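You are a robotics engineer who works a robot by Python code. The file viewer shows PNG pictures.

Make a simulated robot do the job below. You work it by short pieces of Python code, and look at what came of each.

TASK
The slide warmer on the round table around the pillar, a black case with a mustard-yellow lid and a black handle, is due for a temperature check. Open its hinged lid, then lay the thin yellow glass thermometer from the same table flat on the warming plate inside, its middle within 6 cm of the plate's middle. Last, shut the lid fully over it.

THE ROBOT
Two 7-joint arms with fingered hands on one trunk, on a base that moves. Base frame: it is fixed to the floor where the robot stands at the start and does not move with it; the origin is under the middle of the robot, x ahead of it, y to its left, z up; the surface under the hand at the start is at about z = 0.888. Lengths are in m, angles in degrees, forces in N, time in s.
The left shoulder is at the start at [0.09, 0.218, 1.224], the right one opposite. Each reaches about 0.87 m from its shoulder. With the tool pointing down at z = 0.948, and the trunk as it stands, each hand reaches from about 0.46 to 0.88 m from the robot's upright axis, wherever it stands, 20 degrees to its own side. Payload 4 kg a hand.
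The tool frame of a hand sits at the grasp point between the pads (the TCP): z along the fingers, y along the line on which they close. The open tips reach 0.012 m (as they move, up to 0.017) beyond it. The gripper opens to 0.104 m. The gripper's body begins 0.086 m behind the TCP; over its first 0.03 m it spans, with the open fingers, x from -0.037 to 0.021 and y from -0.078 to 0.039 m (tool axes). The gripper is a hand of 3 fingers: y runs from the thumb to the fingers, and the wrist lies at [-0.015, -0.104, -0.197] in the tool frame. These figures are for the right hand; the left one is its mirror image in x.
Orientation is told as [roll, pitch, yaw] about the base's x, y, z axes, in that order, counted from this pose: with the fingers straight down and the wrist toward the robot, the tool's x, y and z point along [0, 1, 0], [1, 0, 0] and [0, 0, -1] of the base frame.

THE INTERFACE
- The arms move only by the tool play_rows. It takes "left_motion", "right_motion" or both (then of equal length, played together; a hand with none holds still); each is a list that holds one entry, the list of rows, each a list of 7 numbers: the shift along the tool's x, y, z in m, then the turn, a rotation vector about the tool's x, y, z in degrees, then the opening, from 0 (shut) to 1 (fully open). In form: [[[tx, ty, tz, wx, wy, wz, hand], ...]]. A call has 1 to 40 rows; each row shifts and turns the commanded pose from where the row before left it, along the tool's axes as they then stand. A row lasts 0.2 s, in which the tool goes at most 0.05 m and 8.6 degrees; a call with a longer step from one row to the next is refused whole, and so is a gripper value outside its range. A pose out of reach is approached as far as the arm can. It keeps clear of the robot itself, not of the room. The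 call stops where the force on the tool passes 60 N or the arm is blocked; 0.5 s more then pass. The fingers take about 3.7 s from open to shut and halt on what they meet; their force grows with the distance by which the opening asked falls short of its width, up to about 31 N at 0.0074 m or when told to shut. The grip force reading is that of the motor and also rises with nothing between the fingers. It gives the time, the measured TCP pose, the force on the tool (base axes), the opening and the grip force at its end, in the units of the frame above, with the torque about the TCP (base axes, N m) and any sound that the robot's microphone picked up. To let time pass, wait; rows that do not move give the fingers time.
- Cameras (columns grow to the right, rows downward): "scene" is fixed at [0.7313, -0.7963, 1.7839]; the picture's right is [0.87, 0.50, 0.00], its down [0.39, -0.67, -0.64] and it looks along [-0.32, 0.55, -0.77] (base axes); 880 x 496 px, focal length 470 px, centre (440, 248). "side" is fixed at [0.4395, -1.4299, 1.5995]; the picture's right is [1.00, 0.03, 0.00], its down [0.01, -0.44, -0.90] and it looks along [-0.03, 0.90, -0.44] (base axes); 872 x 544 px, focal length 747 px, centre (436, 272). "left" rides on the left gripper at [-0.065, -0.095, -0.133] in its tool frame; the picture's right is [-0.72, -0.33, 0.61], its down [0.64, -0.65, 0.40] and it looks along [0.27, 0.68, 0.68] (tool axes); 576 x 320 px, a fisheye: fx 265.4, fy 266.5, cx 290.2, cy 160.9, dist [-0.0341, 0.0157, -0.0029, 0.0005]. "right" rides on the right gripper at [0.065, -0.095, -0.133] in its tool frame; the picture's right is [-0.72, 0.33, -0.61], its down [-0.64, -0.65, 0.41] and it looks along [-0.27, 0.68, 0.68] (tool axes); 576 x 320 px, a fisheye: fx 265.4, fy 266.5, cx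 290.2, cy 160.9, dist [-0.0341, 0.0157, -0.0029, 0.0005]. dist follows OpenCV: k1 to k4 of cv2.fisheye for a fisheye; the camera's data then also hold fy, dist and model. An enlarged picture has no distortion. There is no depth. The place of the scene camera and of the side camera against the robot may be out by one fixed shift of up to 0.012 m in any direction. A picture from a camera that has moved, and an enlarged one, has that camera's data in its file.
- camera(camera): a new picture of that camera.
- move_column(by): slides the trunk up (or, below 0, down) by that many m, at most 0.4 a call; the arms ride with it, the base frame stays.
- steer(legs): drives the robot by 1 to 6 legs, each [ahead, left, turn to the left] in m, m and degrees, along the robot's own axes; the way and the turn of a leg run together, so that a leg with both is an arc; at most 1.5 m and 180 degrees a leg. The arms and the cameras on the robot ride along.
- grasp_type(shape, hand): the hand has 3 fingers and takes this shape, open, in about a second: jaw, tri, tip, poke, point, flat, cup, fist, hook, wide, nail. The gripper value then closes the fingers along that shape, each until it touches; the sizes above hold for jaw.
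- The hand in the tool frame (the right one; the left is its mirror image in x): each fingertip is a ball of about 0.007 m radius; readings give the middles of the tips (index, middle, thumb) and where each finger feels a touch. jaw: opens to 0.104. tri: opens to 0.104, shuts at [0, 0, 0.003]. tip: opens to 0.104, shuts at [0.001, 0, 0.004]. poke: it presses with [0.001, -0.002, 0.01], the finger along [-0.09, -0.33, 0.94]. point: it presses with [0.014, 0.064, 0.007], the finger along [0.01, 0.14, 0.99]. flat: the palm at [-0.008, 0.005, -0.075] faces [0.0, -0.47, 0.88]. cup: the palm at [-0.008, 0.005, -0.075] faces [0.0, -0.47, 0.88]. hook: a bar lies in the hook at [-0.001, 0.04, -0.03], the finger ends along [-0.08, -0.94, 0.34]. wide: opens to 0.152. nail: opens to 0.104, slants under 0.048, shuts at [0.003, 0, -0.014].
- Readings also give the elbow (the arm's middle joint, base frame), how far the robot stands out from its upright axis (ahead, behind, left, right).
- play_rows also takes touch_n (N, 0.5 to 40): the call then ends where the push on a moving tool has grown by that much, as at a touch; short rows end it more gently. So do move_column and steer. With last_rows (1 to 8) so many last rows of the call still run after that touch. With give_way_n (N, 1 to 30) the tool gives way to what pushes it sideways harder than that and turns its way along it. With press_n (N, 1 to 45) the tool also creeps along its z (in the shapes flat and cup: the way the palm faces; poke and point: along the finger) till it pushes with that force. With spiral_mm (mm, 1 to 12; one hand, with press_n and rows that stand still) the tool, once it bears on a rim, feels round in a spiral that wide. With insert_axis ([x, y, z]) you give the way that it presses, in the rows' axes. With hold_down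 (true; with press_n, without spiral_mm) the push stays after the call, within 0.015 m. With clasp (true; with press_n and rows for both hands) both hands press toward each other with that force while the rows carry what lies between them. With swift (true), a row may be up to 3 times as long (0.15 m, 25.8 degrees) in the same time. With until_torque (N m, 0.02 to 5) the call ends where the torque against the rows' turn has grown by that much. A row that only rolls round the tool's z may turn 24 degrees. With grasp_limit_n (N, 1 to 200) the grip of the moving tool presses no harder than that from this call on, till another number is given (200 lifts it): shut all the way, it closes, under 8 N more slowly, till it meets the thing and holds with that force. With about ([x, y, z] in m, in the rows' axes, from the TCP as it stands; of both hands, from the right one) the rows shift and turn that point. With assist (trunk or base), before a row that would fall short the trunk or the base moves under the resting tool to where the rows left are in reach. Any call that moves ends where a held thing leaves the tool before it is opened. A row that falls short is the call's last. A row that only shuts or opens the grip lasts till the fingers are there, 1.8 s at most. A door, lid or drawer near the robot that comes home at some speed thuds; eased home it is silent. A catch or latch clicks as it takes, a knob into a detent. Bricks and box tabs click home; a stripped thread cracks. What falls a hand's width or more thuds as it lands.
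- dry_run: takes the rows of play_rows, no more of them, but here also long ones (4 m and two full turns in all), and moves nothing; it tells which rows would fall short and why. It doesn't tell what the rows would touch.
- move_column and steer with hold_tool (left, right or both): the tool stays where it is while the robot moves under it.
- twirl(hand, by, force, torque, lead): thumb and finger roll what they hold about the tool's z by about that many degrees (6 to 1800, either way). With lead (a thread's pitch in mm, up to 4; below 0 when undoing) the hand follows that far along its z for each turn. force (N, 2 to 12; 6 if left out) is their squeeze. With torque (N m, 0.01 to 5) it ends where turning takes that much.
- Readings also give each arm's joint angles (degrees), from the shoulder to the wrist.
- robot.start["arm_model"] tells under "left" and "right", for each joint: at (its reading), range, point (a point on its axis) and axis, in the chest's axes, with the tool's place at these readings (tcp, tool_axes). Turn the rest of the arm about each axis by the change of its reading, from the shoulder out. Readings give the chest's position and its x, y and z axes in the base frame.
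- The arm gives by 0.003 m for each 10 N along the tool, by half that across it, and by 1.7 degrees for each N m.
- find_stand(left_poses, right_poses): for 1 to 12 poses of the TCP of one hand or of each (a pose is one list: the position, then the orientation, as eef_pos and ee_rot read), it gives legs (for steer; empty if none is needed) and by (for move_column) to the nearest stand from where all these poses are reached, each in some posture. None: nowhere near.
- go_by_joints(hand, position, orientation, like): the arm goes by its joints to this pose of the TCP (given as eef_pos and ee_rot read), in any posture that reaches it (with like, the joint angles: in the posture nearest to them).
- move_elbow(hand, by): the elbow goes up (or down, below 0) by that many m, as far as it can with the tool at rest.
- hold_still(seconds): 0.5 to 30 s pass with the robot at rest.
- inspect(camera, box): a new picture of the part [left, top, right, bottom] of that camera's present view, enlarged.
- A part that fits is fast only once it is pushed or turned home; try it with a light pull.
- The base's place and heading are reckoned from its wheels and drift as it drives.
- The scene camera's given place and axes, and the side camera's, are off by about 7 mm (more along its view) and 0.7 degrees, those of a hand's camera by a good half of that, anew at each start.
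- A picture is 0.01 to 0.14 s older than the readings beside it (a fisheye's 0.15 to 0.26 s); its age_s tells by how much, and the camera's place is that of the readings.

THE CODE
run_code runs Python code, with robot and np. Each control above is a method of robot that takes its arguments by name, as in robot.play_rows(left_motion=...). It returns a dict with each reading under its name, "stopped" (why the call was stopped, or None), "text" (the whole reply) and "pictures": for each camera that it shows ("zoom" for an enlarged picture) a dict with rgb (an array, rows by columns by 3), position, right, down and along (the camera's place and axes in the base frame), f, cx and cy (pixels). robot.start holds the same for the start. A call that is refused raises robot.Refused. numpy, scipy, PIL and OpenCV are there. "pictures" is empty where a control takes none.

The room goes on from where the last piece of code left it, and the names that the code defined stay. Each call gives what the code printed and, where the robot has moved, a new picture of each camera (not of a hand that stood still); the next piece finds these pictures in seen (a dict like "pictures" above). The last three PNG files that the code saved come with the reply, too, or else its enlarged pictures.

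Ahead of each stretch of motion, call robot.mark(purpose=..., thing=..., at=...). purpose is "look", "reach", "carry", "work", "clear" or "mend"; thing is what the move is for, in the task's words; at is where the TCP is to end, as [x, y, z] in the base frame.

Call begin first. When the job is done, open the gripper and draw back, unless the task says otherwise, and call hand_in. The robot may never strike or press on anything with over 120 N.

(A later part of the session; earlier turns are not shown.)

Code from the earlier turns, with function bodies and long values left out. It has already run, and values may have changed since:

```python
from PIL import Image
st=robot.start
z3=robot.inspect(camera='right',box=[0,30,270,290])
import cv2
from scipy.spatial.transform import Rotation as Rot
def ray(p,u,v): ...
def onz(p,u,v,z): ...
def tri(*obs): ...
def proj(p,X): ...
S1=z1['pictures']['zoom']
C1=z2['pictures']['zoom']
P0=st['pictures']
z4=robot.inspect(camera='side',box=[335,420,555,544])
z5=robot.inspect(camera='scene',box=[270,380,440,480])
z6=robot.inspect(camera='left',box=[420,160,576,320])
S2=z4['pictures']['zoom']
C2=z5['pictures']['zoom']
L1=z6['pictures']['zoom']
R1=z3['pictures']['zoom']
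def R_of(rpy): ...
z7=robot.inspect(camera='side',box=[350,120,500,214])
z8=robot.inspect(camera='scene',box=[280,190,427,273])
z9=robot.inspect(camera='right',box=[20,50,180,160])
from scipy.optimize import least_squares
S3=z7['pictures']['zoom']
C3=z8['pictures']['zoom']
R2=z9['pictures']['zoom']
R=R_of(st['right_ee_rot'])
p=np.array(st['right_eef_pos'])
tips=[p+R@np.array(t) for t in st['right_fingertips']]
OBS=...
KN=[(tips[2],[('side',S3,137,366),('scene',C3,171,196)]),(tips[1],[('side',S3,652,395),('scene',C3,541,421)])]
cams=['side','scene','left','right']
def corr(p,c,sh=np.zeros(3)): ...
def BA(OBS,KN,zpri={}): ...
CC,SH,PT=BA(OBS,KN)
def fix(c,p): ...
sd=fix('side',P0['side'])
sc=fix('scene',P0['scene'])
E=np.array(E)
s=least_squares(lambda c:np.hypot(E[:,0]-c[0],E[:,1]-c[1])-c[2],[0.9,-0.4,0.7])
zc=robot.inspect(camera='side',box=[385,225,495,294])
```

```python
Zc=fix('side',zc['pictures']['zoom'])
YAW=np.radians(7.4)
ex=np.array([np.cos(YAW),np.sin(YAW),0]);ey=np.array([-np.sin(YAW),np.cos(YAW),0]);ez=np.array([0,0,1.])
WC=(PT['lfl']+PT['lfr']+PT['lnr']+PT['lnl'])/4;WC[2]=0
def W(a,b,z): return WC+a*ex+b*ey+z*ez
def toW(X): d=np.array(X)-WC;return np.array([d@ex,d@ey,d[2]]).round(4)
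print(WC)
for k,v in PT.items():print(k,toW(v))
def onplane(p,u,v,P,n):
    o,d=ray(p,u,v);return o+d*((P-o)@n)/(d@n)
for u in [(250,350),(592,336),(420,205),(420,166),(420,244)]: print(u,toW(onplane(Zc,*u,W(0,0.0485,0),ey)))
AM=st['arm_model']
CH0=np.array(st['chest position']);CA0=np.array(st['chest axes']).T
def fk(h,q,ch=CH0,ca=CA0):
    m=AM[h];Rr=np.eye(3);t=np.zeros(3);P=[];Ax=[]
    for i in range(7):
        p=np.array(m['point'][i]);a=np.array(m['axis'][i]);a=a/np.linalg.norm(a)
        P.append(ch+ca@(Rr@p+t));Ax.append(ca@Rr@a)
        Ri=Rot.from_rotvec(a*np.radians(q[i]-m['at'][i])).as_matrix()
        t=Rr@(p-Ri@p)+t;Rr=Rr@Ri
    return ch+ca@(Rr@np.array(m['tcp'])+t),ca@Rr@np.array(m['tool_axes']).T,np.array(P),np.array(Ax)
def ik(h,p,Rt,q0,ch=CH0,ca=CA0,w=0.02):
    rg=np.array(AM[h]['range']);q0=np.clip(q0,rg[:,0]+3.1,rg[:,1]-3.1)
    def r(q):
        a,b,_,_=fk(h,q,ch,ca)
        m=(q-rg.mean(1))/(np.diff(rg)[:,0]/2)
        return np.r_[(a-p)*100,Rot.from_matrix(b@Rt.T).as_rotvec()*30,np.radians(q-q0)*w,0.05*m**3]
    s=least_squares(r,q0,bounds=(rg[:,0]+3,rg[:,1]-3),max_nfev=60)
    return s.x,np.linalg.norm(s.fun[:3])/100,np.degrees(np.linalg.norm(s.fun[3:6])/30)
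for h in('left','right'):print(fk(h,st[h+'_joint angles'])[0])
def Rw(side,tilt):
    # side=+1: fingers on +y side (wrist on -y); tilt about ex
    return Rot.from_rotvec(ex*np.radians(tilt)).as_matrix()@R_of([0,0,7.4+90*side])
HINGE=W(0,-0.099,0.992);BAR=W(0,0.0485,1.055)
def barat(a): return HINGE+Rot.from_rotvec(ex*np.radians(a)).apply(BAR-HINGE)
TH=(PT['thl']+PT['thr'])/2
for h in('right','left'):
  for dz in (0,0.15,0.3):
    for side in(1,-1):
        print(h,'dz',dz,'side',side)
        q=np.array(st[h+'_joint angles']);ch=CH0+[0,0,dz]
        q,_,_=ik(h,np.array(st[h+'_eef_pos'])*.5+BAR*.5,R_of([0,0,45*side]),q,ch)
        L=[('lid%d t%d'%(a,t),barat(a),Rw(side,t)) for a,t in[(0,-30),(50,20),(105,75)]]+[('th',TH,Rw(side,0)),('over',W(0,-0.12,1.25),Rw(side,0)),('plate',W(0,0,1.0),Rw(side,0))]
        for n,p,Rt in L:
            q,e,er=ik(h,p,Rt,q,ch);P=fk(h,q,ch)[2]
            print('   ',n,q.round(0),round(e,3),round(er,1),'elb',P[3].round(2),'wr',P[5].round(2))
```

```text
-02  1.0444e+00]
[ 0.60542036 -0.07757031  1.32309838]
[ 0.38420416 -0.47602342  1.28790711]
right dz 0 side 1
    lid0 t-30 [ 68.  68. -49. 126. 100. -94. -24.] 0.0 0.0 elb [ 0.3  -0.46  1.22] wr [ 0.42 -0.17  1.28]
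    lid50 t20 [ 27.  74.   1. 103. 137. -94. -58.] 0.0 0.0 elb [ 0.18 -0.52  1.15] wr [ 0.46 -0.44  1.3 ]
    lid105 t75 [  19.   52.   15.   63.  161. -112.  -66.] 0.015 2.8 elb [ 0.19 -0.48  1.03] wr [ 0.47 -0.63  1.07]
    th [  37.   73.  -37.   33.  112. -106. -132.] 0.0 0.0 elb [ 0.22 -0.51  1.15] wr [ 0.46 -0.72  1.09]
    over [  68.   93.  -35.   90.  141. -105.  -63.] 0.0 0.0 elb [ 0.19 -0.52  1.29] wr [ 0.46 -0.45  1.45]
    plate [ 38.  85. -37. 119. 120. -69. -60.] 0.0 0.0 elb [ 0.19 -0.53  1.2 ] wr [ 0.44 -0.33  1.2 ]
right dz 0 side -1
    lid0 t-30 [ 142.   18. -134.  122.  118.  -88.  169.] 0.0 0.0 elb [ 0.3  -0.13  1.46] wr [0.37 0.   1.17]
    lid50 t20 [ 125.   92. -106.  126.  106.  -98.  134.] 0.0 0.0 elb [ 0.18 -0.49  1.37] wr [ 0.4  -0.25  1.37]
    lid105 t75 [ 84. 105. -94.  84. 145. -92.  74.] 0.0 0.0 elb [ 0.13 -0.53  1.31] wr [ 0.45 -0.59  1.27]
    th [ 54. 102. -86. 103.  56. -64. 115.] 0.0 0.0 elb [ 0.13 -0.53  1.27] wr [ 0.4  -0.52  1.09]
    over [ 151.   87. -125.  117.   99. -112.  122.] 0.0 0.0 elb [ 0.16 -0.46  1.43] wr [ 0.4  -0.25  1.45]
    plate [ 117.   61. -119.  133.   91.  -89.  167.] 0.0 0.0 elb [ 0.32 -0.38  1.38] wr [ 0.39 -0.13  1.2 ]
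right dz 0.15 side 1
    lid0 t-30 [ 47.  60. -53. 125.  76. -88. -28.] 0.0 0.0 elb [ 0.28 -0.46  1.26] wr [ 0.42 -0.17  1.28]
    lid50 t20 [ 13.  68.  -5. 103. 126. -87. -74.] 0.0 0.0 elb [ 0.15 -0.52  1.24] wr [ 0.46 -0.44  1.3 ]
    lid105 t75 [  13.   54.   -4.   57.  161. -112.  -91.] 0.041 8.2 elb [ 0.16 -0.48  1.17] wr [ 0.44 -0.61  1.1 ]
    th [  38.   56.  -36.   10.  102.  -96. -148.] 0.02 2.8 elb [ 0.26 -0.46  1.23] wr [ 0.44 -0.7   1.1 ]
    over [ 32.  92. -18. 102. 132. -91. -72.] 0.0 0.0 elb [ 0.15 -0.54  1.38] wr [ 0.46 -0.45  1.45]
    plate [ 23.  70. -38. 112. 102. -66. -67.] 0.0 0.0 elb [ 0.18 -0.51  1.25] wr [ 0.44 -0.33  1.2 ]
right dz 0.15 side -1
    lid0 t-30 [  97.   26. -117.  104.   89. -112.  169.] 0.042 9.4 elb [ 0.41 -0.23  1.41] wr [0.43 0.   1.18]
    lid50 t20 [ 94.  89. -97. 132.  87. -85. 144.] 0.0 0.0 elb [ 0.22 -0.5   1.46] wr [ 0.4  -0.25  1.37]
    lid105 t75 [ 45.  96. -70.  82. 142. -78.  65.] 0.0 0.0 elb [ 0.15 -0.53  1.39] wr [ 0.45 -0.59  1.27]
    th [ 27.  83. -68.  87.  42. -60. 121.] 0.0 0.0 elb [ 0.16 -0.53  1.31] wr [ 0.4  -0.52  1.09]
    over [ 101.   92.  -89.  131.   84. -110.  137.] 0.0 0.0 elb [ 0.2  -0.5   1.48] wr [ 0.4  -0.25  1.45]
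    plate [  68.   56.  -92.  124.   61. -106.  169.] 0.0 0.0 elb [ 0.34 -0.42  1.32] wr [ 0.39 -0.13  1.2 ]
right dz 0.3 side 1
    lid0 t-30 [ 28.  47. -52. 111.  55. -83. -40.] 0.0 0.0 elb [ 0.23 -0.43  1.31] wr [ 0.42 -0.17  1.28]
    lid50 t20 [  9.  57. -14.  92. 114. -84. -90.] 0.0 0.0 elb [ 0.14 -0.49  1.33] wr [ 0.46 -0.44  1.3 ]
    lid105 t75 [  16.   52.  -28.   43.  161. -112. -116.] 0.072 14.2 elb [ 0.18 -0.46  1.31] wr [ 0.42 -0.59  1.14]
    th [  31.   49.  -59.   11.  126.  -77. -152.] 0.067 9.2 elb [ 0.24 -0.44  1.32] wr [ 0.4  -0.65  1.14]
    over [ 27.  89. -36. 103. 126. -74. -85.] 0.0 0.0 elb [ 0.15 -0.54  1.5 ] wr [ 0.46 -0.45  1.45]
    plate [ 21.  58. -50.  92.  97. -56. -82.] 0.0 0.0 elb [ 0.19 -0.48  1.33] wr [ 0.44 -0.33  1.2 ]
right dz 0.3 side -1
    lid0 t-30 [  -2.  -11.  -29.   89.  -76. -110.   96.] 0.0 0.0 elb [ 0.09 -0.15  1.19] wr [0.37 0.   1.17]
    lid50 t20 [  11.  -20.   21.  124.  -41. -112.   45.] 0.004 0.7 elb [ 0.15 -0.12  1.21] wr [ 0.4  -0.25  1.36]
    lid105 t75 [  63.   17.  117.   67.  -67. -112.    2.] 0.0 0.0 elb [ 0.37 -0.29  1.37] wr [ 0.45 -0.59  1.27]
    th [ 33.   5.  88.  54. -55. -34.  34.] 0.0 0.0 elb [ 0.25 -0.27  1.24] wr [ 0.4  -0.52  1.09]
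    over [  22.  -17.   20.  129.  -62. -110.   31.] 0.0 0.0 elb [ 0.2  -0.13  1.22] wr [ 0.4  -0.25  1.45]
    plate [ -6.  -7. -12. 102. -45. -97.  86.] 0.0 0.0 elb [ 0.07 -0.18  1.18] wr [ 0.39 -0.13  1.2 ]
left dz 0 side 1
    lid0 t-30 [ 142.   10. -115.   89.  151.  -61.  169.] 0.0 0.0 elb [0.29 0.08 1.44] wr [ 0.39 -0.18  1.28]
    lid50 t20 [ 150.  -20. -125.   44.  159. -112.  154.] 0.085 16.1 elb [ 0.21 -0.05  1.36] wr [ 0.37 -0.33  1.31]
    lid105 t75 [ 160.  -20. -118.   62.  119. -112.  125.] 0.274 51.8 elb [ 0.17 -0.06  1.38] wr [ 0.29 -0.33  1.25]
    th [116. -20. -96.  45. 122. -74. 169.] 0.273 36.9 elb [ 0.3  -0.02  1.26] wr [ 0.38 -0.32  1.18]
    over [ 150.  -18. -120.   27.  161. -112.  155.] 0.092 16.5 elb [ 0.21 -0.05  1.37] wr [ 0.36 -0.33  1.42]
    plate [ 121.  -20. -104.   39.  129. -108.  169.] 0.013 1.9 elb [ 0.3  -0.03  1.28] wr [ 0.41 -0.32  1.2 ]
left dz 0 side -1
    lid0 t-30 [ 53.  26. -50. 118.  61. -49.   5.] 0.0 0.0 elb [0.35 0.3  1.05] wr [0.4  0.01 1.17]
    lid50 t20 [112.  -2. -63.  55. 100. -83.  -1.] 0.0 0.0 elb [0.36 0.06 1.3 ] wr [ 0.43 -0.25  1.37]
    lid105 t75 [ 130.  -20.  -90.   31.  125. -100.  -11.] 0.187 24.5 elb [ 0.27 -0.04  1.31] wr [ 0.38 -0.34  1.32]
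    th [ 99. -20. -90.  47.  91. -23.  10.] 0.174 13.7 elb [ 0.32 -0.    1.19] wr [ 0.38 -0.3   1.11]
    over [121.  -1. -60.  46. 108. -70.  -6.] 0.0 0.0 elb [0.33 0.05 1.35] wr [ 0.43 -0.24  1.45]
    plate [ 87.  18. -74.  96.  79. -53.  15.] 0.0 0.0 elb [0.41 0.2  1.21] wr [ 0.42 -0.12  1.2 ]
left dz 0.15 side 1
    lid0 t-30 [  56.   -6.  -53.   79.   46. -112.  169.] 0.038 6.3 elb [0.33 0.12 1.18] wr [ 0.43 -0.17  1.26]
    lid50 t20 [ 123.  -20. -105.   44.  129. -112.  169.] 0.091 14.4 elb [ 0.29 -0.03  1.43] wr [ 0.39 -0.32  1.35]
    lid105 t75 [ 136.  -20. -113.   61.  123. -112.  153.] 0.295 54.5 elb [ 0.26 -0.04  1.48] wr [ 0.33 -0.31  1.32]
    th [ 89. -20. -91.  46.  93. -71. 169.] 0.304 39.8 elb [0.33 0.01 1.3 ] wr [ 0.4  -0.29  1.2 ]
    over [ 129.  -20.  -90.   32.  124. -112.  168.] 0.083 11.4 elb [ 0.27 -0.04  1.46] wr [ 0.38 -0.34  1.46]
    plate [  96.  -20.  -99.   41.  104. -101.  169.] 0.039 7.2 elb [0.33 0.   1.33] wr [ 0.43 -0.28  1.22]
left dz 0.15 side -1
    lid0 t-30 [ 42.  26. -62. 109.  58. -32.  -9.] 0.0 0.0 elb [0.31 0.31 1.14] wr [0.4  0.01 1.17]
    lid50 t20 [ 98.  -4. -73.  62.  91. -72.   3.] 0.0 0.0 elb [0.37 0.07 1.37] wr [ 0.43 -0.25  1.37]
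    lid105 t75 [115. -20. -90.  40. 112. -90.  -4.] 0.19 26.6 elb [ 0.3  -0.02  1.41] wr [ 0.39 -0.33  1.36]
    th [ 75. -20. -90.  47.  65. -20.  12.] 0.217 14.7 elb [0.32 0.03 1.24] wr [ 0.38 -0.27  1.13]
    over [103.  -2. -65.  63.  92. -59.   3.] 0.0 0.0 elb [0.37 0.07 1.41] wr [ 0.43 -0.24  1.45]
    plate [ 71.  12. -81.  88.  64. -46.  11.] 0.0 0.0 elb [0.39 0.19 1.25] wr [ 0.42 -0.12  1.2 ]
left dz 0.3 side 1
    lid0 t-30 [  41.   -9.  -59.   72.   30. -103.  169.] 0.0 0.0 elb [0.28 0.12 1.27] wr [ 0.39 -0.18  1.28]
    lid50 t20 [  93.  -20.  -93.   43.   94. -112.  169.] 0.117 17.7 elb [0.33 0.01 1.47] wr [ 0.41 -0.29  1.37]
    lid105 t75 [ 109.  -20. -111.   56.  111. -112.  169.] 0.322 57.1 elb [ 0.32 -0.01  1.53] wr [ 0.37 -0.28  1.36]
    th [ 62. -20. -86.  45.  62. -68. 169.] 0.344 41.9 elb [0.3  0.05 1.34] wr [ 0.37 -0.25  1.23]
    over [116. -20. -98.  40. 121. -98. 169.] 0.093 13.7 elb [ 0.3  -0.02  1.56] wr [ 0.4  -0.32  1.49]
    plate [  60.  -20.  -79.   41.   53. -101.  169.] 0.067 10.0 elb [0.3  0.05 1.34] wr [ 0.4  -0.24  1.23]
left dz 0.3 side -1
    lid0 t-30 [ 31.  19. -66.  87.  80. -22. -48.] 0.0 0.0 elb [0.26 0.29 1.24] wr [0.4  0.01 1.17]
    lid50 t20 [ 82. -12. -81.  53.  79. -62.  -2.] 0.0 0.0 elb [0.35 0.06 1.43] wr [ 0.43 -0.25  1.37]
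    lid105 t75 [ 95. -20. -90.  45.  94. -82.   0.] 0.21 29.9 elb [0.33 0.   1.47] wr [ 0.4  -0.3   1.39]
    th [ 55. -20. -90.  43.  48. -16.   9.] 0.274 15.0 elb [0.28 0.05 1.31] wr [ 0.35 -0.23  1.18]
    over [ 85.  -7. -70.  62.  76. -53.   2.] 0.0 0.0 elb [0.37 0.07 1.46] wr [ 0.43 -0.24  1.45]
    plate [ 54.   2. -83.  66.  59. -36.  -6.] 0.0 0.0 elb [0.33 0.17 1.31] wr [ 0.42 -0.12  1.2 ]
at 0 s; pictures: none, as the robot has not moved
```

```python
np.set_printoptions(suppress=True,linewidth=160)
print(WC)
for k,v in PT.items():print(k,toW(v))
for u in [(250,350),(592,336),(420,205),(420,166),(420,244)]: print(u,toW(onplane(Zc,*u,W(0,0.0485,0),ey)))
def ik_el(h,p,Rt,q0,zel,ch):
    rg=np.array(AM[h]['range'])
    def r(q):
        a,b,P,_=fk(h,q,ch)
        return np.r_[(a-p)*100,Rot.from_matrix(b@Rt.T).as_rotvec()*30,(P[3][2]-zel)*10]
    s=least_squares(r,q0,max_nfev=80);return s.x,s.cost
for dz in (0,0.12):
    ch=CH0+[0,0,dz]
    for n,p,Rt,q0 in [('lid0 t0',barat(0),Rw(-1,0),[117,61,-119,133,91,-89,167]),('lid0 t-15',barat(0),Rw(-1,-15),[117,61,-119,133,91,-89,167]),('lid105 t90',barat(105),Rw(-1,90),[84,105,-94,84,145,-92,74]),('plate',W(0,0,1.0),Rw(-1,0),[117,61,-119,133,91,-89,167])]:
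        for ze in(1.2,1.3,1.4,1.46):
            q,c=ik_el('right',p,Rt,np.array(q0,float),ze+dz,ch);print(dz,n,q.round(0),round(c,3),fk('right',q,ch)[2][3].round(2))
def rows_from(p0,R0,poses):
    out=[]
    for p,Rt,g in poses:
        out.append([*map(float,R0.T@(p-p0)),*map(float,Rot.from_matrix(R0.T@Rt).as_rotvec(degrees=True)),float(g)]);p0,R0=p,Rt
    return out
p0=np.array(st['right_eef_pos']);R0=R_of(st['right_ee_rot'])
for t0 in (0,-15):
    poses=[(BAR+[0,0,0.08],Rw(-1,t0),0.5)]+[(barat(a),Rw(-1,t0+a),0.5) for a in range(0,111,10)]
    print(robot.dry_run(right_motion=[rows_from(p0,R0,poses)])['text'])
```

```text
[ 0.41359568 -0.22986216  0.        ]
lfl [-0.1791  0.0986  1.0177]
lfr [0.1791 0.0981 1.0183]
lnr [ 0.1787 -0.0988  1.0172]
lnl [-0.1788 -0.0979  1.018 ]
bnl [-0.1792 -0.0991  0.9009]
bnr [ 0.1787 -0.0972  0.899 ]
postl [-0.0408  0.0479  1.0189]
postr [0.0401 0.0485 1.0189]
bar [-0.0003  0.0516  1.0536]
seaml [-0.1791 -0.1008  0.9922]
seamr [ 0.1789 -0.0999  0.9921]
thl [-0.1653 -0.3871  0.8951]
thr [ 0.0941 -0.3846  0.8917]
t1 [-0.1458 -0.3471  0.8913]
t2 [ 0.02   -0.3459  0.8898]
(250, 350) [-0.0403  0.0485  1.0192]
(592, 336) [0.0397 0.0485 1.0191]
(420, 205) [-0.0007  0.0485  1.0543]
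(420, 166) [-0.0008  0.0485  1.0641]
(420, 244) [-0.0007  0.0485  1.0444]
0 lid0 t0 [  73.   52.  -57.  130.   88. -136.  172.] 0.0 [ 0.36 -0.4   1.2 ]
0 lid0 t0 [  94.   59.  -80.  131.   95. -117.  171.] 0.0 [ 0.35 -0.4   1.3 ]
0 lid0 t0 [ 120.   58. -108.  131.  102.  -97.  168.] 0.0 [ 0.32 -0.36  1.4 ]
0 lid0 t0 [ 136.   51. -126.  130.  108.  -82.  164.] 0.0 [ 0.29 -0.31  1.46]
0 lid0 t-15 [  77.   45.  -67.  127.   88. -145.  179.] 0.0 [ 0.38 -0.35  1.2 ]
0 lid0 t-15 [  97.   49.  -87.  127.   96. -127.  178.] 0.0 [ 0.38 -0.34  1.3 ]
0 lid0 t-15 [ 120.   46. -110.  127.  103. -105.  174.] 0.0 [ 0.35 -0.3   1.4 ]
0 lid0 t-15 [ 136.   37. -126.  127.  110.  -89.  169.] 0.0 [ 0.31 -0.24  1.46]
0 lid105 t90 [  19.   88.  -14.   74.  141. -106.   83.] 0.0 [ 0.14 -0.54  1.2 ]
0 lid105 t90 [  87.  101. -107.   76.  161.  -96.   65.] 0.0 [ 0.15 -0.52  1.3 ]
0 lid105 t90 [ 126.   66. -196.   74.  207.  -99.   27.] 0.001 [ 0.27 -0.42  1.4 ]
0 lid105 t90 [ 126.   66. -196.   75.  207.  -98.   27.] 0.201 [ 0.27 -0.42  1.4 ]
0 plate [  69.   62.  -65.  133.   77. -126.  163.] 0.0 [ 0.32 -0.44  1.2 ]
0 plate [  94.   66.  -93.  133.   85. -107.  167.] 0.0 [ 0.32 -0.43  1.3 ]
0 plate [ 121.   59. -124.  133.   93.  -85.  167.] 0.0 [ 0.31 -0.37  1.4 ]
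0 plate [ 137.   47. -141.  132.  101.  -67.  165.] 0.0 [ 0.3  -0.29  1.46]
0.12 lid0 t0 [  76.   53.  -83.  129.   76. -116.  174.] 0.0 [ 0.36 -0.39  1.32]
0.12 lid0 t0 [  99.   51. -107.  128.   85.  -96.  178.] 0.0 [ 0.37 -0.35  1.42]
0.12 lid0 t0 [ 123.   37. -132.  128.   97.  -69.  177.] 0.0 [ 0.36 -0.26  1.52]
0.12 lid0 t0 [ 141.   14. -151.  127.  118.  -41.  166.] 0.014 [ 0.31 -0.11  1.56]
0.12 lid0 t-15 [  81.   42.  -92.  123.   78. -125.  181.] 0.0 [ 0.39 -0.34  1.32]
0.12 lid0 t-15 [ 102.   37. -113.  123.   90. -103.  184.] 0.0 [ 0.4  -0.28  1.42]
0.12 lid0 t-15 [ 129.   17. -138.  121.  108.  -70.  178.] 0.0 [ 0.35 -0.14  1.52]
0.12 lid0 t-15 [ 138.    5. -146.  121.  120.  -56.  171.] 0.116 [ 0.31 -0.07  1.53]
0.12 lid105 t90 [ 29.  89. -48.  72. 147. -93.  64.] 0.0 [ 0.16 -0.54  1.32]
0.12 lid105 t90 [  97.   85. -149.   71.  181.  -85.   39.] 0.0 [ 0.23 -0.5   1.42]
0.12 lid105 t90 [ 106.   68. -181.   71.  207.  -89.   22.] 0.307 [ 0.29 -0.45  1.44]
0.12 lid105 t90 [ 106.   68. -181.   72.  207.  -89.   22.] 0.951 [ 0.29 -0.45  1.44]
0.12 plate [  74.   58.  -94.  127.   66. -105.  170.] 0.0 [ 0.34 -0.42  1.32]
0.12 plate [ 100.   51. -122.  127.   77.  -84.  177.] 0.0 [ 0.37 -0.36  1.42]
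0.12 plate [ 129.   15. -157.  125.  100.  -37.  178.] 0.001 [ 0.35 -0.14  1.52]
0.12 plate [ 129.   15. -157.  125.  100.  -37.  178.] 0.198 [ 0.35 -0.14  1.52]
right hand would fall short: row 1, 2, 3, 11, 12, 13 (row 1: joint 2 at its end (1 is at the shoulder); short by 0.028 m and 7.0 degrees; another posture of the arm reaches the last pose; with assist the robot looks for a place from which the rows are in reach)
right fingertips at the last pose, as now bent (base frame): [[0.442, -0.413, 1.058], [0.425, -0.414, 1.057], [0.441, -0.454, 1.167]]
right hand would fall short: row 1, 2, 3, 4, 13 (row 1: joint 2, 6 at its end (1 is at the shoulder); short by 0.059 m and 14.0 degrees; another posture of the arm reaches the last pose; with assist the robot looks for a place from which the rows are in reach)
right fingertips at the last pose, as now bent (base frame): [[0.444, -0.427, 1.053], [0.427, -0.428, 1.052], [0.439, -0.439, 1.17]]
at 0 s; pictures: scene, side
```

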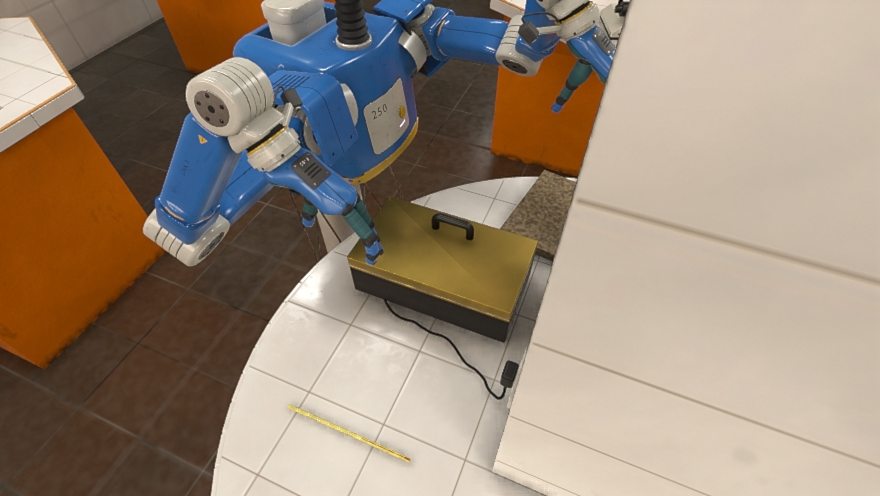

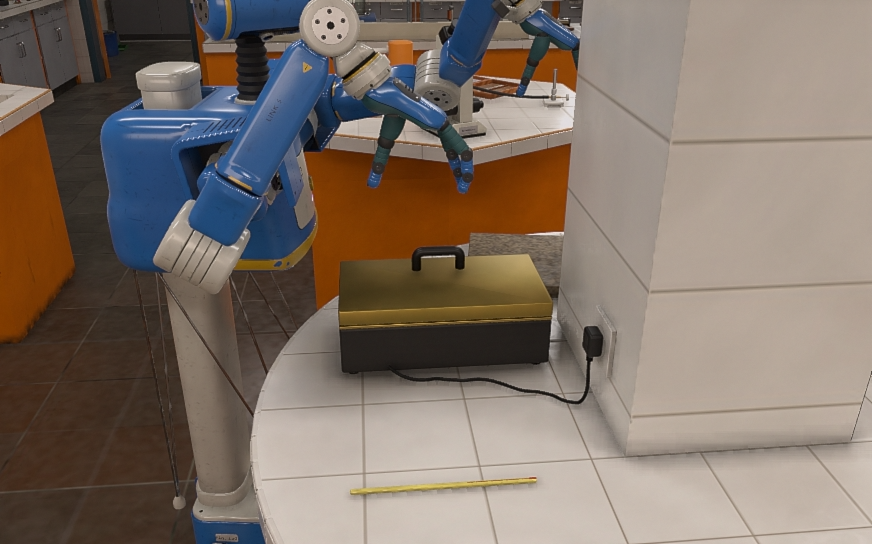

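```python
def Rl(side,tilt,lean=0):
    # lean>0: wrist toward the robot (-x)
    return Rw(side,tilt)@Rot.from_rotvec([0,np.radians(lean)*(-side),0]).as_matrix()
print(Rl(1,0,20)[:,2],Rl(-1,0,20)[:,2])
def dry(poses,shift=(0,0,0),p0=p0,R0=R0):
    s=np.array(shift,float)
    t=robot.dry_run(right_motion=[rows_from(p0,R0,[(p-s,Rt,g) for p,Rt,g in poses])])['text']
    return t.split('\n')[0][:230]
for side,t0,lean in [(1,-30,0),(1,-30,15),(1,-20,20),(1,-30,25),(-1,0,0),(-1,0,15),(-1,-10,15)]:
    for sh in [(0,0,0),(-0.08,0,0)]:
        poses=[(p0*.5+BAR*.5+[0,0,0.06],R_of([0,0,45*side]),0.5),(BAR+[0,0,0.06],Rl(side,t0,lean),0.5)]+[(barat(a),Rl(side,t0+a,lean),0.5) for a in range(0,111,10)]
        print(side,t0,lean,sh,dry(poses,sh))
for sh in [(0,0,0),(-0.08,0,0),(-0.08,0.05,0),(-0.05,0,0.1)]:
    poses=[(TH+[0,-0.03,0.15],Rw(-1,0),0.3),(TH,Rw(-1,0),0.3),(TH+[0,0,0.2],Rw(-1,0),0.3),(W(0,-0.25,1.23),Rw(-1,0),0.3),(W(0,-0.1,1.24),Rw(-1,0),0.3),(W(0,0,1.15),Rw(-1,0),0.3),(W(0,0,0.99),Rw(-1,0),0.3)]
    print(sh,dry(poses,sh))
r=robot.dry_run(right_motion=[rows_from(p0,R0,poses)]);print(r)
```

```text
[ 0.33917151  0.04405069 -0.93969262] [ 0.33917151  0.04405069 -0.93969262]
1 -30 0 (0, 0, 0) right hand would fall short: row 14 (row 14: joint 5, 6 at its end (1 is at the shoulder); short by 0.022 m and 8.0 degrees; the last pose is in reach with the trunk moved by -0.05 m; with assist the robot looks for a place from w
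1 -30 0 (-0.08, 0, 0) right hand would fall short: row 13, 14 (row 13: joint 5, 6 at its end (1 is at the shoulder); short by 0.025 m and 9.0 degrees; the last pose is in reach with the trunk moved by -0.2 m; with assist the robot looks for a place fro
1 -30 15 (0, 0, 0) every row is in reach
1 -30 15 (-0.08, 0, 0) every row is in reach
1 -20 20 (0, 0, 0) every row is in reach
1 -20 20 (-0.08, 0, 0) every row is in reach
1 -30 25 (0, 0, 0) every row is in reach
1 -30 25 (-0.08, 0, 0) every row is in reach
-1 0 0 (0, 0, 0) right hand would fall short: row 2, 3, 4, 12, 13, 14 (row 2: joint 2 at its end (1 is at the shoulder); short by 0.034 m and 6.0 degrees; another posture of the arm reaches the last pose; with assist the robot looks for a place fr
-1 0 0 (-0.08, 0, 0) right hand would fall short: row 2, 3, 4, 5, 11, 12, 13, 14 (row 2: joint 1, 2 at its end (1 is at the shoulder); short by 0.066 m and 14.0 degrees; no clear posture reaches the last pose from here; it does with the base 0.1 m ahe
-1 0 15 (0, 0, 0) right hand would fall short: row 2, 3, 4 (row 2: joint 2 at its end (1 is at the shoulder); short by 0.017 m and 3.0 degrees; another posture of the arm reaches the last pose; with assist the robot looks for a place from which the
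-1 0 15 (-0.08, 0, 0) right hand would fall short: row 2, 3, 4, 12, 13, 14 (row 2: joint 1, 2 at its end (1 is at the shoulder); short by 0.043 m and 9.0 degrees; another posture of the arm reaches the last pose; with assist the robot looks for a place
-1 -10 15 (0, 0, 0) right hand would fall short: row 2, 3, 4 (row 2: joint 2, 6 at its end (1 is at the shoulder); short by 0.04 m and 8.0 degrees; another posture of the arm reaches the last pose; with assist the robot looks for a place from which t
-1 -10 15 (-0.08, 0, 0) right hand would fall short: row 2, 3, 4, 5, 13, 14 (row 2: joint 1, 2 at its end (1 is at the shoulder); short by 0.06 m and 13.0 degrees; another posture of the arm reaches the last pose; with assist the robot looks for a place 
(0, 0, 0) every row is in reach
(-0.08, 0, 0) every row is in reach
(-0.08, 0.05, 0) every row is in reach
(-0.05, 0, 0.1) every row is in reach
{'stopped': None, 'text': 'every row is in reach\nright fingertips at the last pose, as now bent (base frame): [[0.426, -0.285, 0.989], [0.409, -0.288, 0.988], [0.404, -0.17, 0.99]]', 'every row is in reach': '', 'right fingertips at the last pose, as now bent (base frame)': [[0.426, -0.285, 0.989], [0.409, -0.288, 0.988], [0.404, -0.17, 0.99]], 'pictures': {}}
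at 0 s; pictures: scene, side
```

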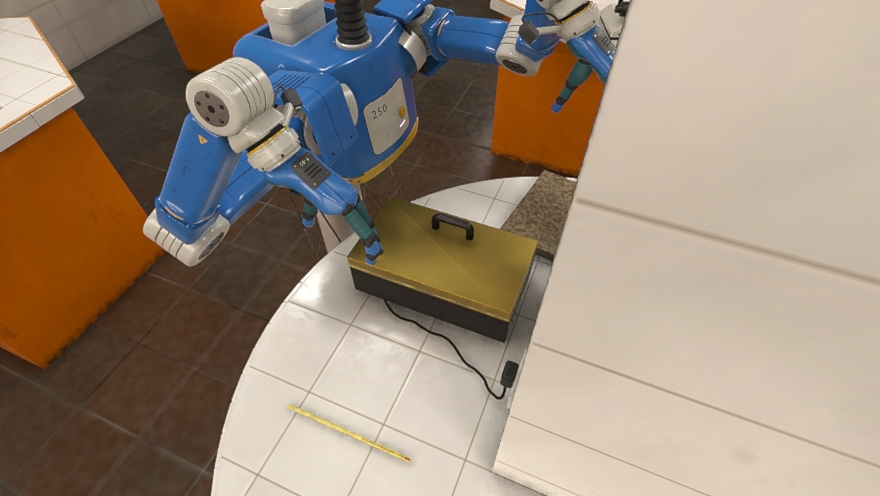

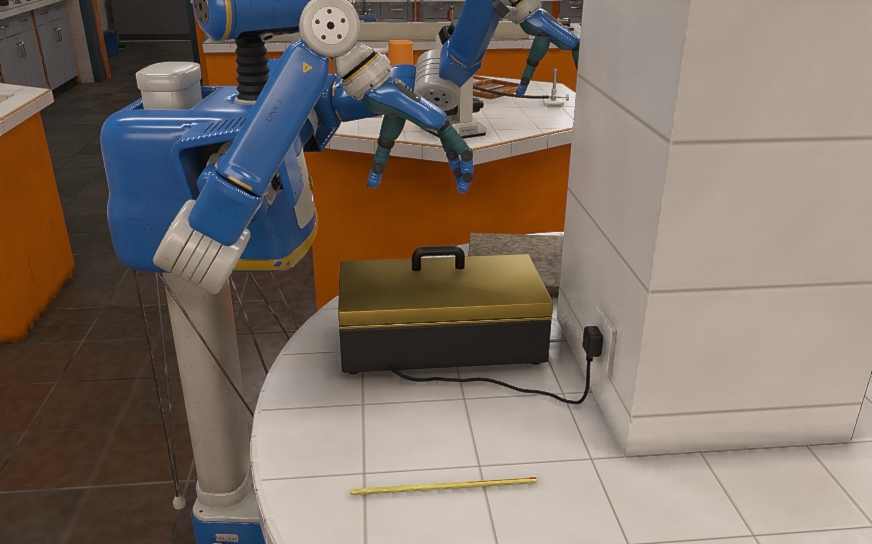

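```python
from scipy.interpolate import CubicSpline,PchipInterpolator
from scipy.spatial.transform import RotationSpline,Slerp
last=st
def cur(): return np.array(last['right_eef_pos']),R_of(last['right_ee_rot'])
G=1.0
def path(wps,vs=0.04,ws=7.5,start=None,ramp=3):
    p,R=start if start else cur()
    Ps=np.array([p]+[w[0] for w in wps]);Rs=Rot.from_matrix([R]+[w[1] for w in wps]);gs=[G]+[w[2] for w in wps]
    d=[max(np.linalg.norm(Ps[i+1]-Ps[i])/vs,np.degrees((Rs[i].inv()*Rs[i+1]).magnitude())/ws,1e-3) for i in range(len(wps))]
    T=np.r_[0,np.cumsum(d)]
    fp=PchipInterpolator(T,Ps);fr=Slerp(T,Rs)
    t=np.linspace(0,T[-1],600);pp=fp(t);rr=fr(t)
    s=np.r_[0,np.cumsum(np.maximum(np.linalg.norm(np.diff(pp,axis=0),axis=1)/vs,np.degrees((rr[:-1].inv()*rr[1:]).magnitude())/ws)+1e-9)]
    n=int(np.ceil(s[-1]))+ramp
    v=np.array([min(1,(i+1)/(ramp+1),(n-i)/(ramp+1)) for i in range(n)])
    ss=np.cumsum(v)/v.sum()*s[-1];tt=np.clip(np.interp(ss,s,t),0,T[-1])
    return [(fp(a),fr(a).as_matrix(),float(np.interp(a,T,gs))) for a in tt]
def show(r):
    print('stopped:',r['stopped'])
    print({k.replace('right_',''):v for k,v in r.items() if k not in('text','pictures','stopped','chest axes','stands out') and not k.startswith('left_')})
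    print('W:',toW(r['right_eef_pos']))
def play(poses,start=None,**kw):
    global last,G
    p,R=start if start else cur()
    last=robot.play_rows(right_motion=[rows_from(p,R,poses)],**kw);G=poses[-1][2];show(last);return last
def dryc(poses):
    p,R=cur();return robot.dry_run(right_motion=[rows_from(p,R,poses)])['text']
T0,LEAN=-25,18
RG=Rl(1,T0,LEAN)
BAR=W(0,0.0485,1.054)
PG=BAR+RG@np.array([0.002,0,0.003])
PRE=PG-0.055*RG[:,2]
poses=path([(PRE,RG,0.40)])
print(len(poses))
t=dryc(poses+[(barat(a),Rl(1,T0+a,LEAN),0.4) for a in range(0,111,10)]);print(t)
if t.startswith('every'):
    robot.mark(purpose='reach',thing='black handle of the slide warmer lid',at=[float(a) for a in PG])
    play(poses)
```

```text
17
every row is in reach
right fingertips at the last pose, as now bent (base frame): [[0.433, -0.426, 1.169], [0.45, -0.428, 1.17], [0.44, -0.438, 1.052]]
stopped: None
{'clock': 4.8, 'eef_pos': [0.3845, -0.1619, 1.102], 'ee_rot': [-18.2, 24.8, 97.4], 'wrist_force': [1.0, -0.2, -0.1], 'torque': [-0.01, 0.0, -0.03], 'opening': 0.0412, 'grasp_force': 0.1, 'shape': 'jaw', 'fingertips': [[0.0065, 0.028, 0.0047], [-0.0114, 0.0284, 0.0033], [0.0, -0.0277, 0.0029]], 'joint angles': [-24.0, 139.8, 44.4, 134.3, 127.4, -46.2, -46.8], 'elbow': [0.1576, -0.4239, 1.4328], "right joints allow a turn about the tool's z of": [20.0, -40.0], 'trunk travel left (down, up)': [-0.615, 0.325], 'robot x, y, heading': [-0.0029, -0.0009, 0.0], 'chest position': [0.002, -0.0022, 1.1989]}
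W: [-0.0201  0.0711  1.102 ]
at 5 s; pictures: scene, right, side
```

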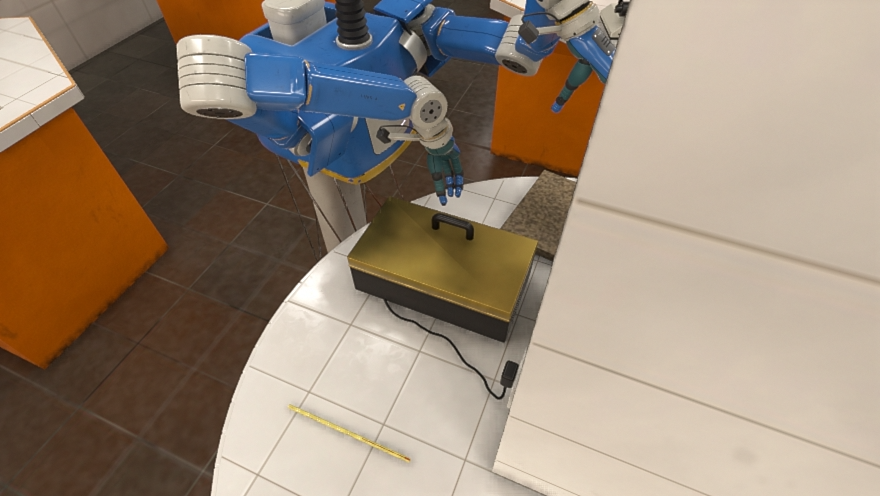

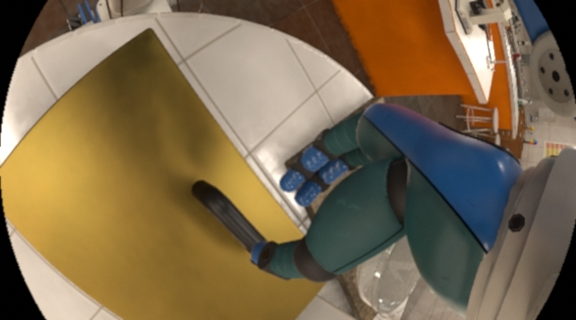

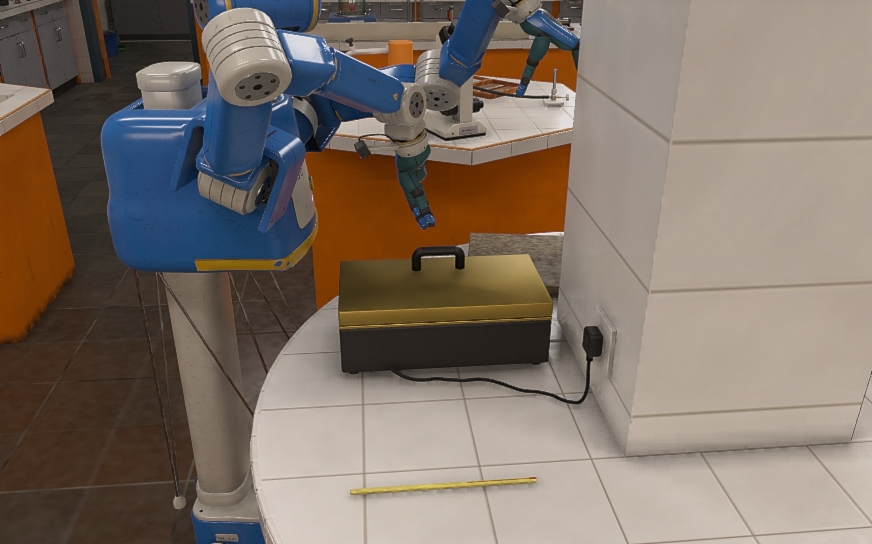

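```python
def overlay(Z,name,lines=[],balls=[],scale=1):
    im=cv2.resize(Z['rgb'],None,fx=scale,fy=scale,interpolation=cv2.INTER_CUBIC)
    for a,b in lines:
        uu=np.array([(proj(Z,a+(b-a)*t)+0.5)*scale-0.5 for t in np.linspace(0,1,20)])
        cv2.polylines(im,[np.round(uu).astype(np.int32)],False,(255,0,0),1)
    for X,r in balls:
        u=(proj(Z,X)+0.5)*scale-0.5;rad=Z['f']*r/np.linalg.norm(X-Z['position'])*scale
        cv2.circle(im,tuple(int(round(a)) for a in u),max(1,int(rad)),(0,255,0),1)
    Image.fromarray(im).save(name)
def tipsnow():
    p,R=cur();return [p+R@np.array(t) for t in last['right_fingertips']]
c4=[W(-.179,-.0985,1.018),W(.179,-.0985,1.018),W(.179,.0985,1.018),W(-.179,.0985,1.018)]
LN=[(c4[i],c4[(i+1)%4]) for i in range(4)]+[(BAR-0.04*ex,BAR+0.04*ex)]
BL=[(t,0.007) for t in tipsnow()]
P1=dict(seen)
overlay(fix('right',seen['right']),'a.png',LN,BL,2)
Sb=robot.inspect(camera='side',box=[370,190,500,280])['pictures']['zoom'];overlay(fix('side',Sb),'b.png',LN,BL)
Cb=robot.inspect(camera='scene',box=[380,165,530,250])['pictures']['zoom'];overlay(fix('scene',Cb),'c.png',LN,BL)
tipsB=tipsnow()
```

```text
at 5 s; pictures: a.png, b.png, c.png
```

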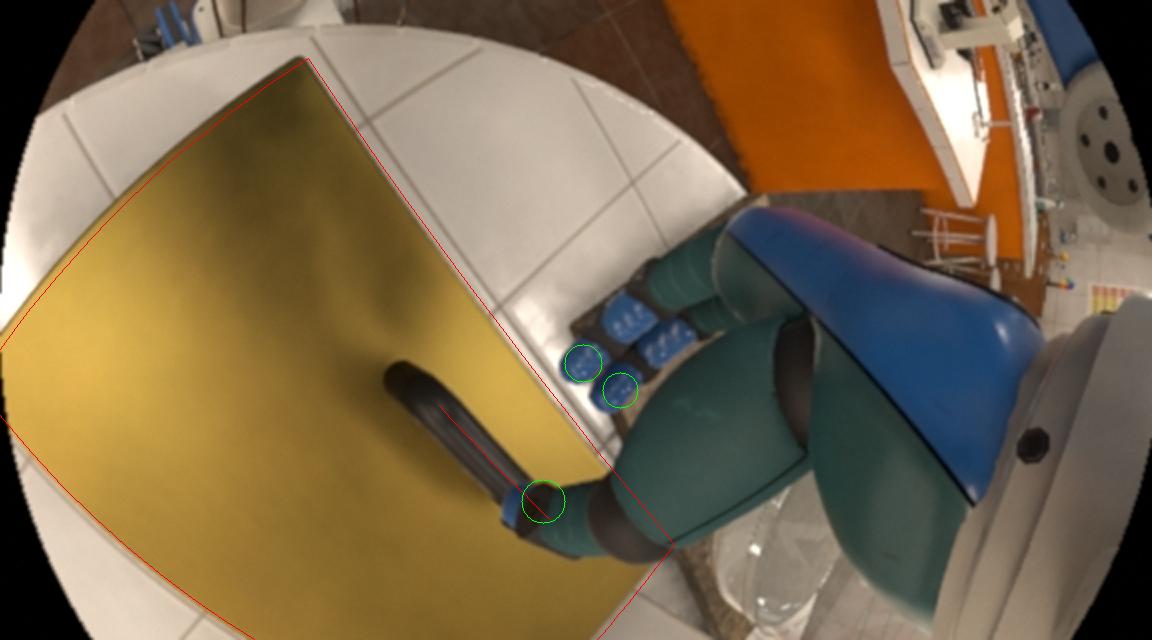

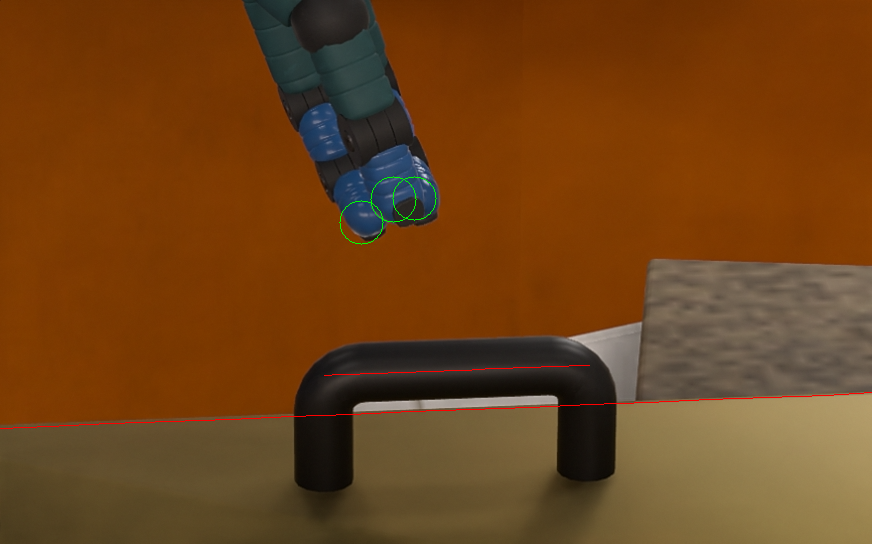

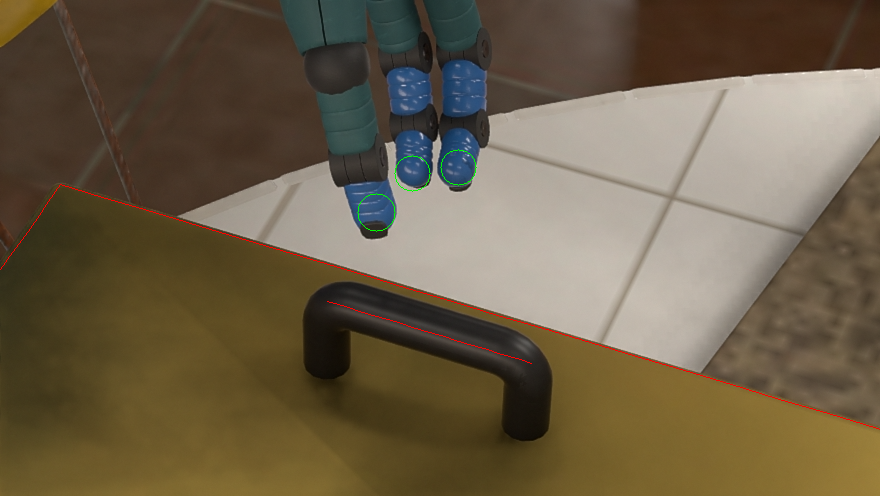

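```python
BAR=W(0,0.048,1.054)
PG=BAR+RG@np.array([0.002,0,0.004])
poses=path([(PG,RG,0.40)],vs=0.012,ramp=2)
r=play(poses,touch_n=6)
if not r['stopped']:
    p,R=cur()
    r=play([(p,R,0.0)]*3,grasp_limit_n=20)
    print(r['text'])
Cb=robot.inspect(camera='scene',box=[380,165,530,250])['pictures']['zoom']
Sb=robot.inspect(camera='side',box=[370,190,500,280])['pictures']['zoom']
```

```text
stopped: None
{'clock': 7.7, 'eef_pos': [0.4074, -0.1841, 1.0489], 'ee_rot': [-17.5, 25.0, 97.5], 'wrist_force': [-0.4, -0.1, 0.0], 'torque': [0.0, -0.01, -0.01], 'opening': 0.0412, 'grasp_force': 0.2, 'shape': 'jaw', 'fingertips': [[0.0065, 0.028, 0.0047], [-0.0114, 0.0284, 0.0033], [0.0, -0.0277, 0.0029]], 'joint angles': [-37.5, 138.9, 45.9, 132.8, 116.1, -42.3, -45.9], 'elbow': [0.1888, -0.4359, 1.4101], "right joints allow a turn about the tool's z of": [30.0, -40.0], 'trunk travel left (down, up)': [-0.615, 0.325], 'robot x, y, heading': [-0.0029, -0.0009, 0.0], 'chest position': [0.0023, -0.0023, 1.1992]}
W: [-0.0003  0.0462  1.0489]
stopped: None
{'clock': 9.6, 'eef_pos': [0.4079, -0.1842, 1.047], 'ee_rot': [-17.6, 25.1, 97.5], 'wrist_force': [1.2, 1.9, 0.3], 'mean force': [0.22, 1.07, -0.15], 'torque': [0.02, -0.04, -0.01], 'opening': 0.0091, 'grasp_force': 19.6, 'shape': 'jaw', 'fingertips': [[0.009, 0.0101, 0.0047], [-0.0109, 0.0142, 0.0031], [0.0006, -0.0119, 0.0012]], 'touch': [[0.0094, 0.0079, -0.0024], [-0.0126, 0.0099, 0.002], [-0.0002, -0.0071, -0.0012]], 'joint angles': [-37.6, 139.0, 45.8, 132.9, 115.7, -42.1, -45.6], 'elbow': [0.1888, -0.4359, 1.4101], "right joints allow a turn about the tool's z of": [30.0, -40.0], 'trunk travel left (down, up)': [-0.615, 0.325], 'robot x, y, heading': [-0.0029, -0.0009, 0.0], 'chest position': [0.0046, -0.0018, 1.1988]}
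W: [0.0002 0.046  1.047 ]
clock: 9.6
left_eef_pos: [0.6088, -0.0815, 1.3204]
left_ee_rot: [0.1, 0.1, 0.0]
left_wrist_force: [-0.8, 0.6, 0.2]
left_mean force: [0.04, -0.07, -0.07]
left_torque: [-0.01, 0.03, 0.01]
left_opening: 0.1033
left_grasp_force: 0.1
left_shape: jaw
left_fingertips: [[-0.006, 0.058, 0.0033], [0.0108, 0.0594, 0.0039], [0.0005, -0.0597, 0.0017]]
left_joint angles: [101.8, 9.5, -22.9, 62.0, 33.6, -115.6, 45.7]
left_elbow: [0.3946, 0.134, 1.2962]
right_eef_pos: [0.4079, -0.1842, 1.047]
right_ee_rot: [-17.6, 25.1, 97.5]
right_wrist_force: [1.2, 1.9, 0.3]
right_mean force: [0.22, 1.07, -0.15]
right_torque: [0.02, -0.04, -0.01]
right_opening: 0.0091
right_grasp_force: 19.6
right_shape: jaw
right_fingertips: [[0.009, 0.0101, 0.0047], [-0.0109, 0.0142, 0.0031], [0.0006, -0.0119, 0.0012]]
right_touch: [[0.0094, 0.0079, -0.0024], [-0.0126, 0.0099, 0.002], [-0.0002, -0.0071, -0.0012]]
right_joint angles: [-37.6, 139.0, 45.8, 132.9, 115.7, -42.1, -45.6]
right_elbow: [0.1888, -0.4359, 1.4101]
right joints allow a turn about the tool's z of: [30.0, -40.0]
trunk travel left (down, up): [-0.615, 0.325]
robot x, y, heading: [-0.0029, -0.0009, 0.0]
stands out: [0.685, 0.306, 0.314, 0.512]
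chest position: [0.0046, -0.0018, 1.1988]
chest axes: [[1.0, 0.0, -0.0033], [0.0, 1.0, 0.0012], [0.0033, -0.0012, 1.0]]
at 10 s; pictures: scene, right, side, 044_zoom.png, 045_zoom.png
```

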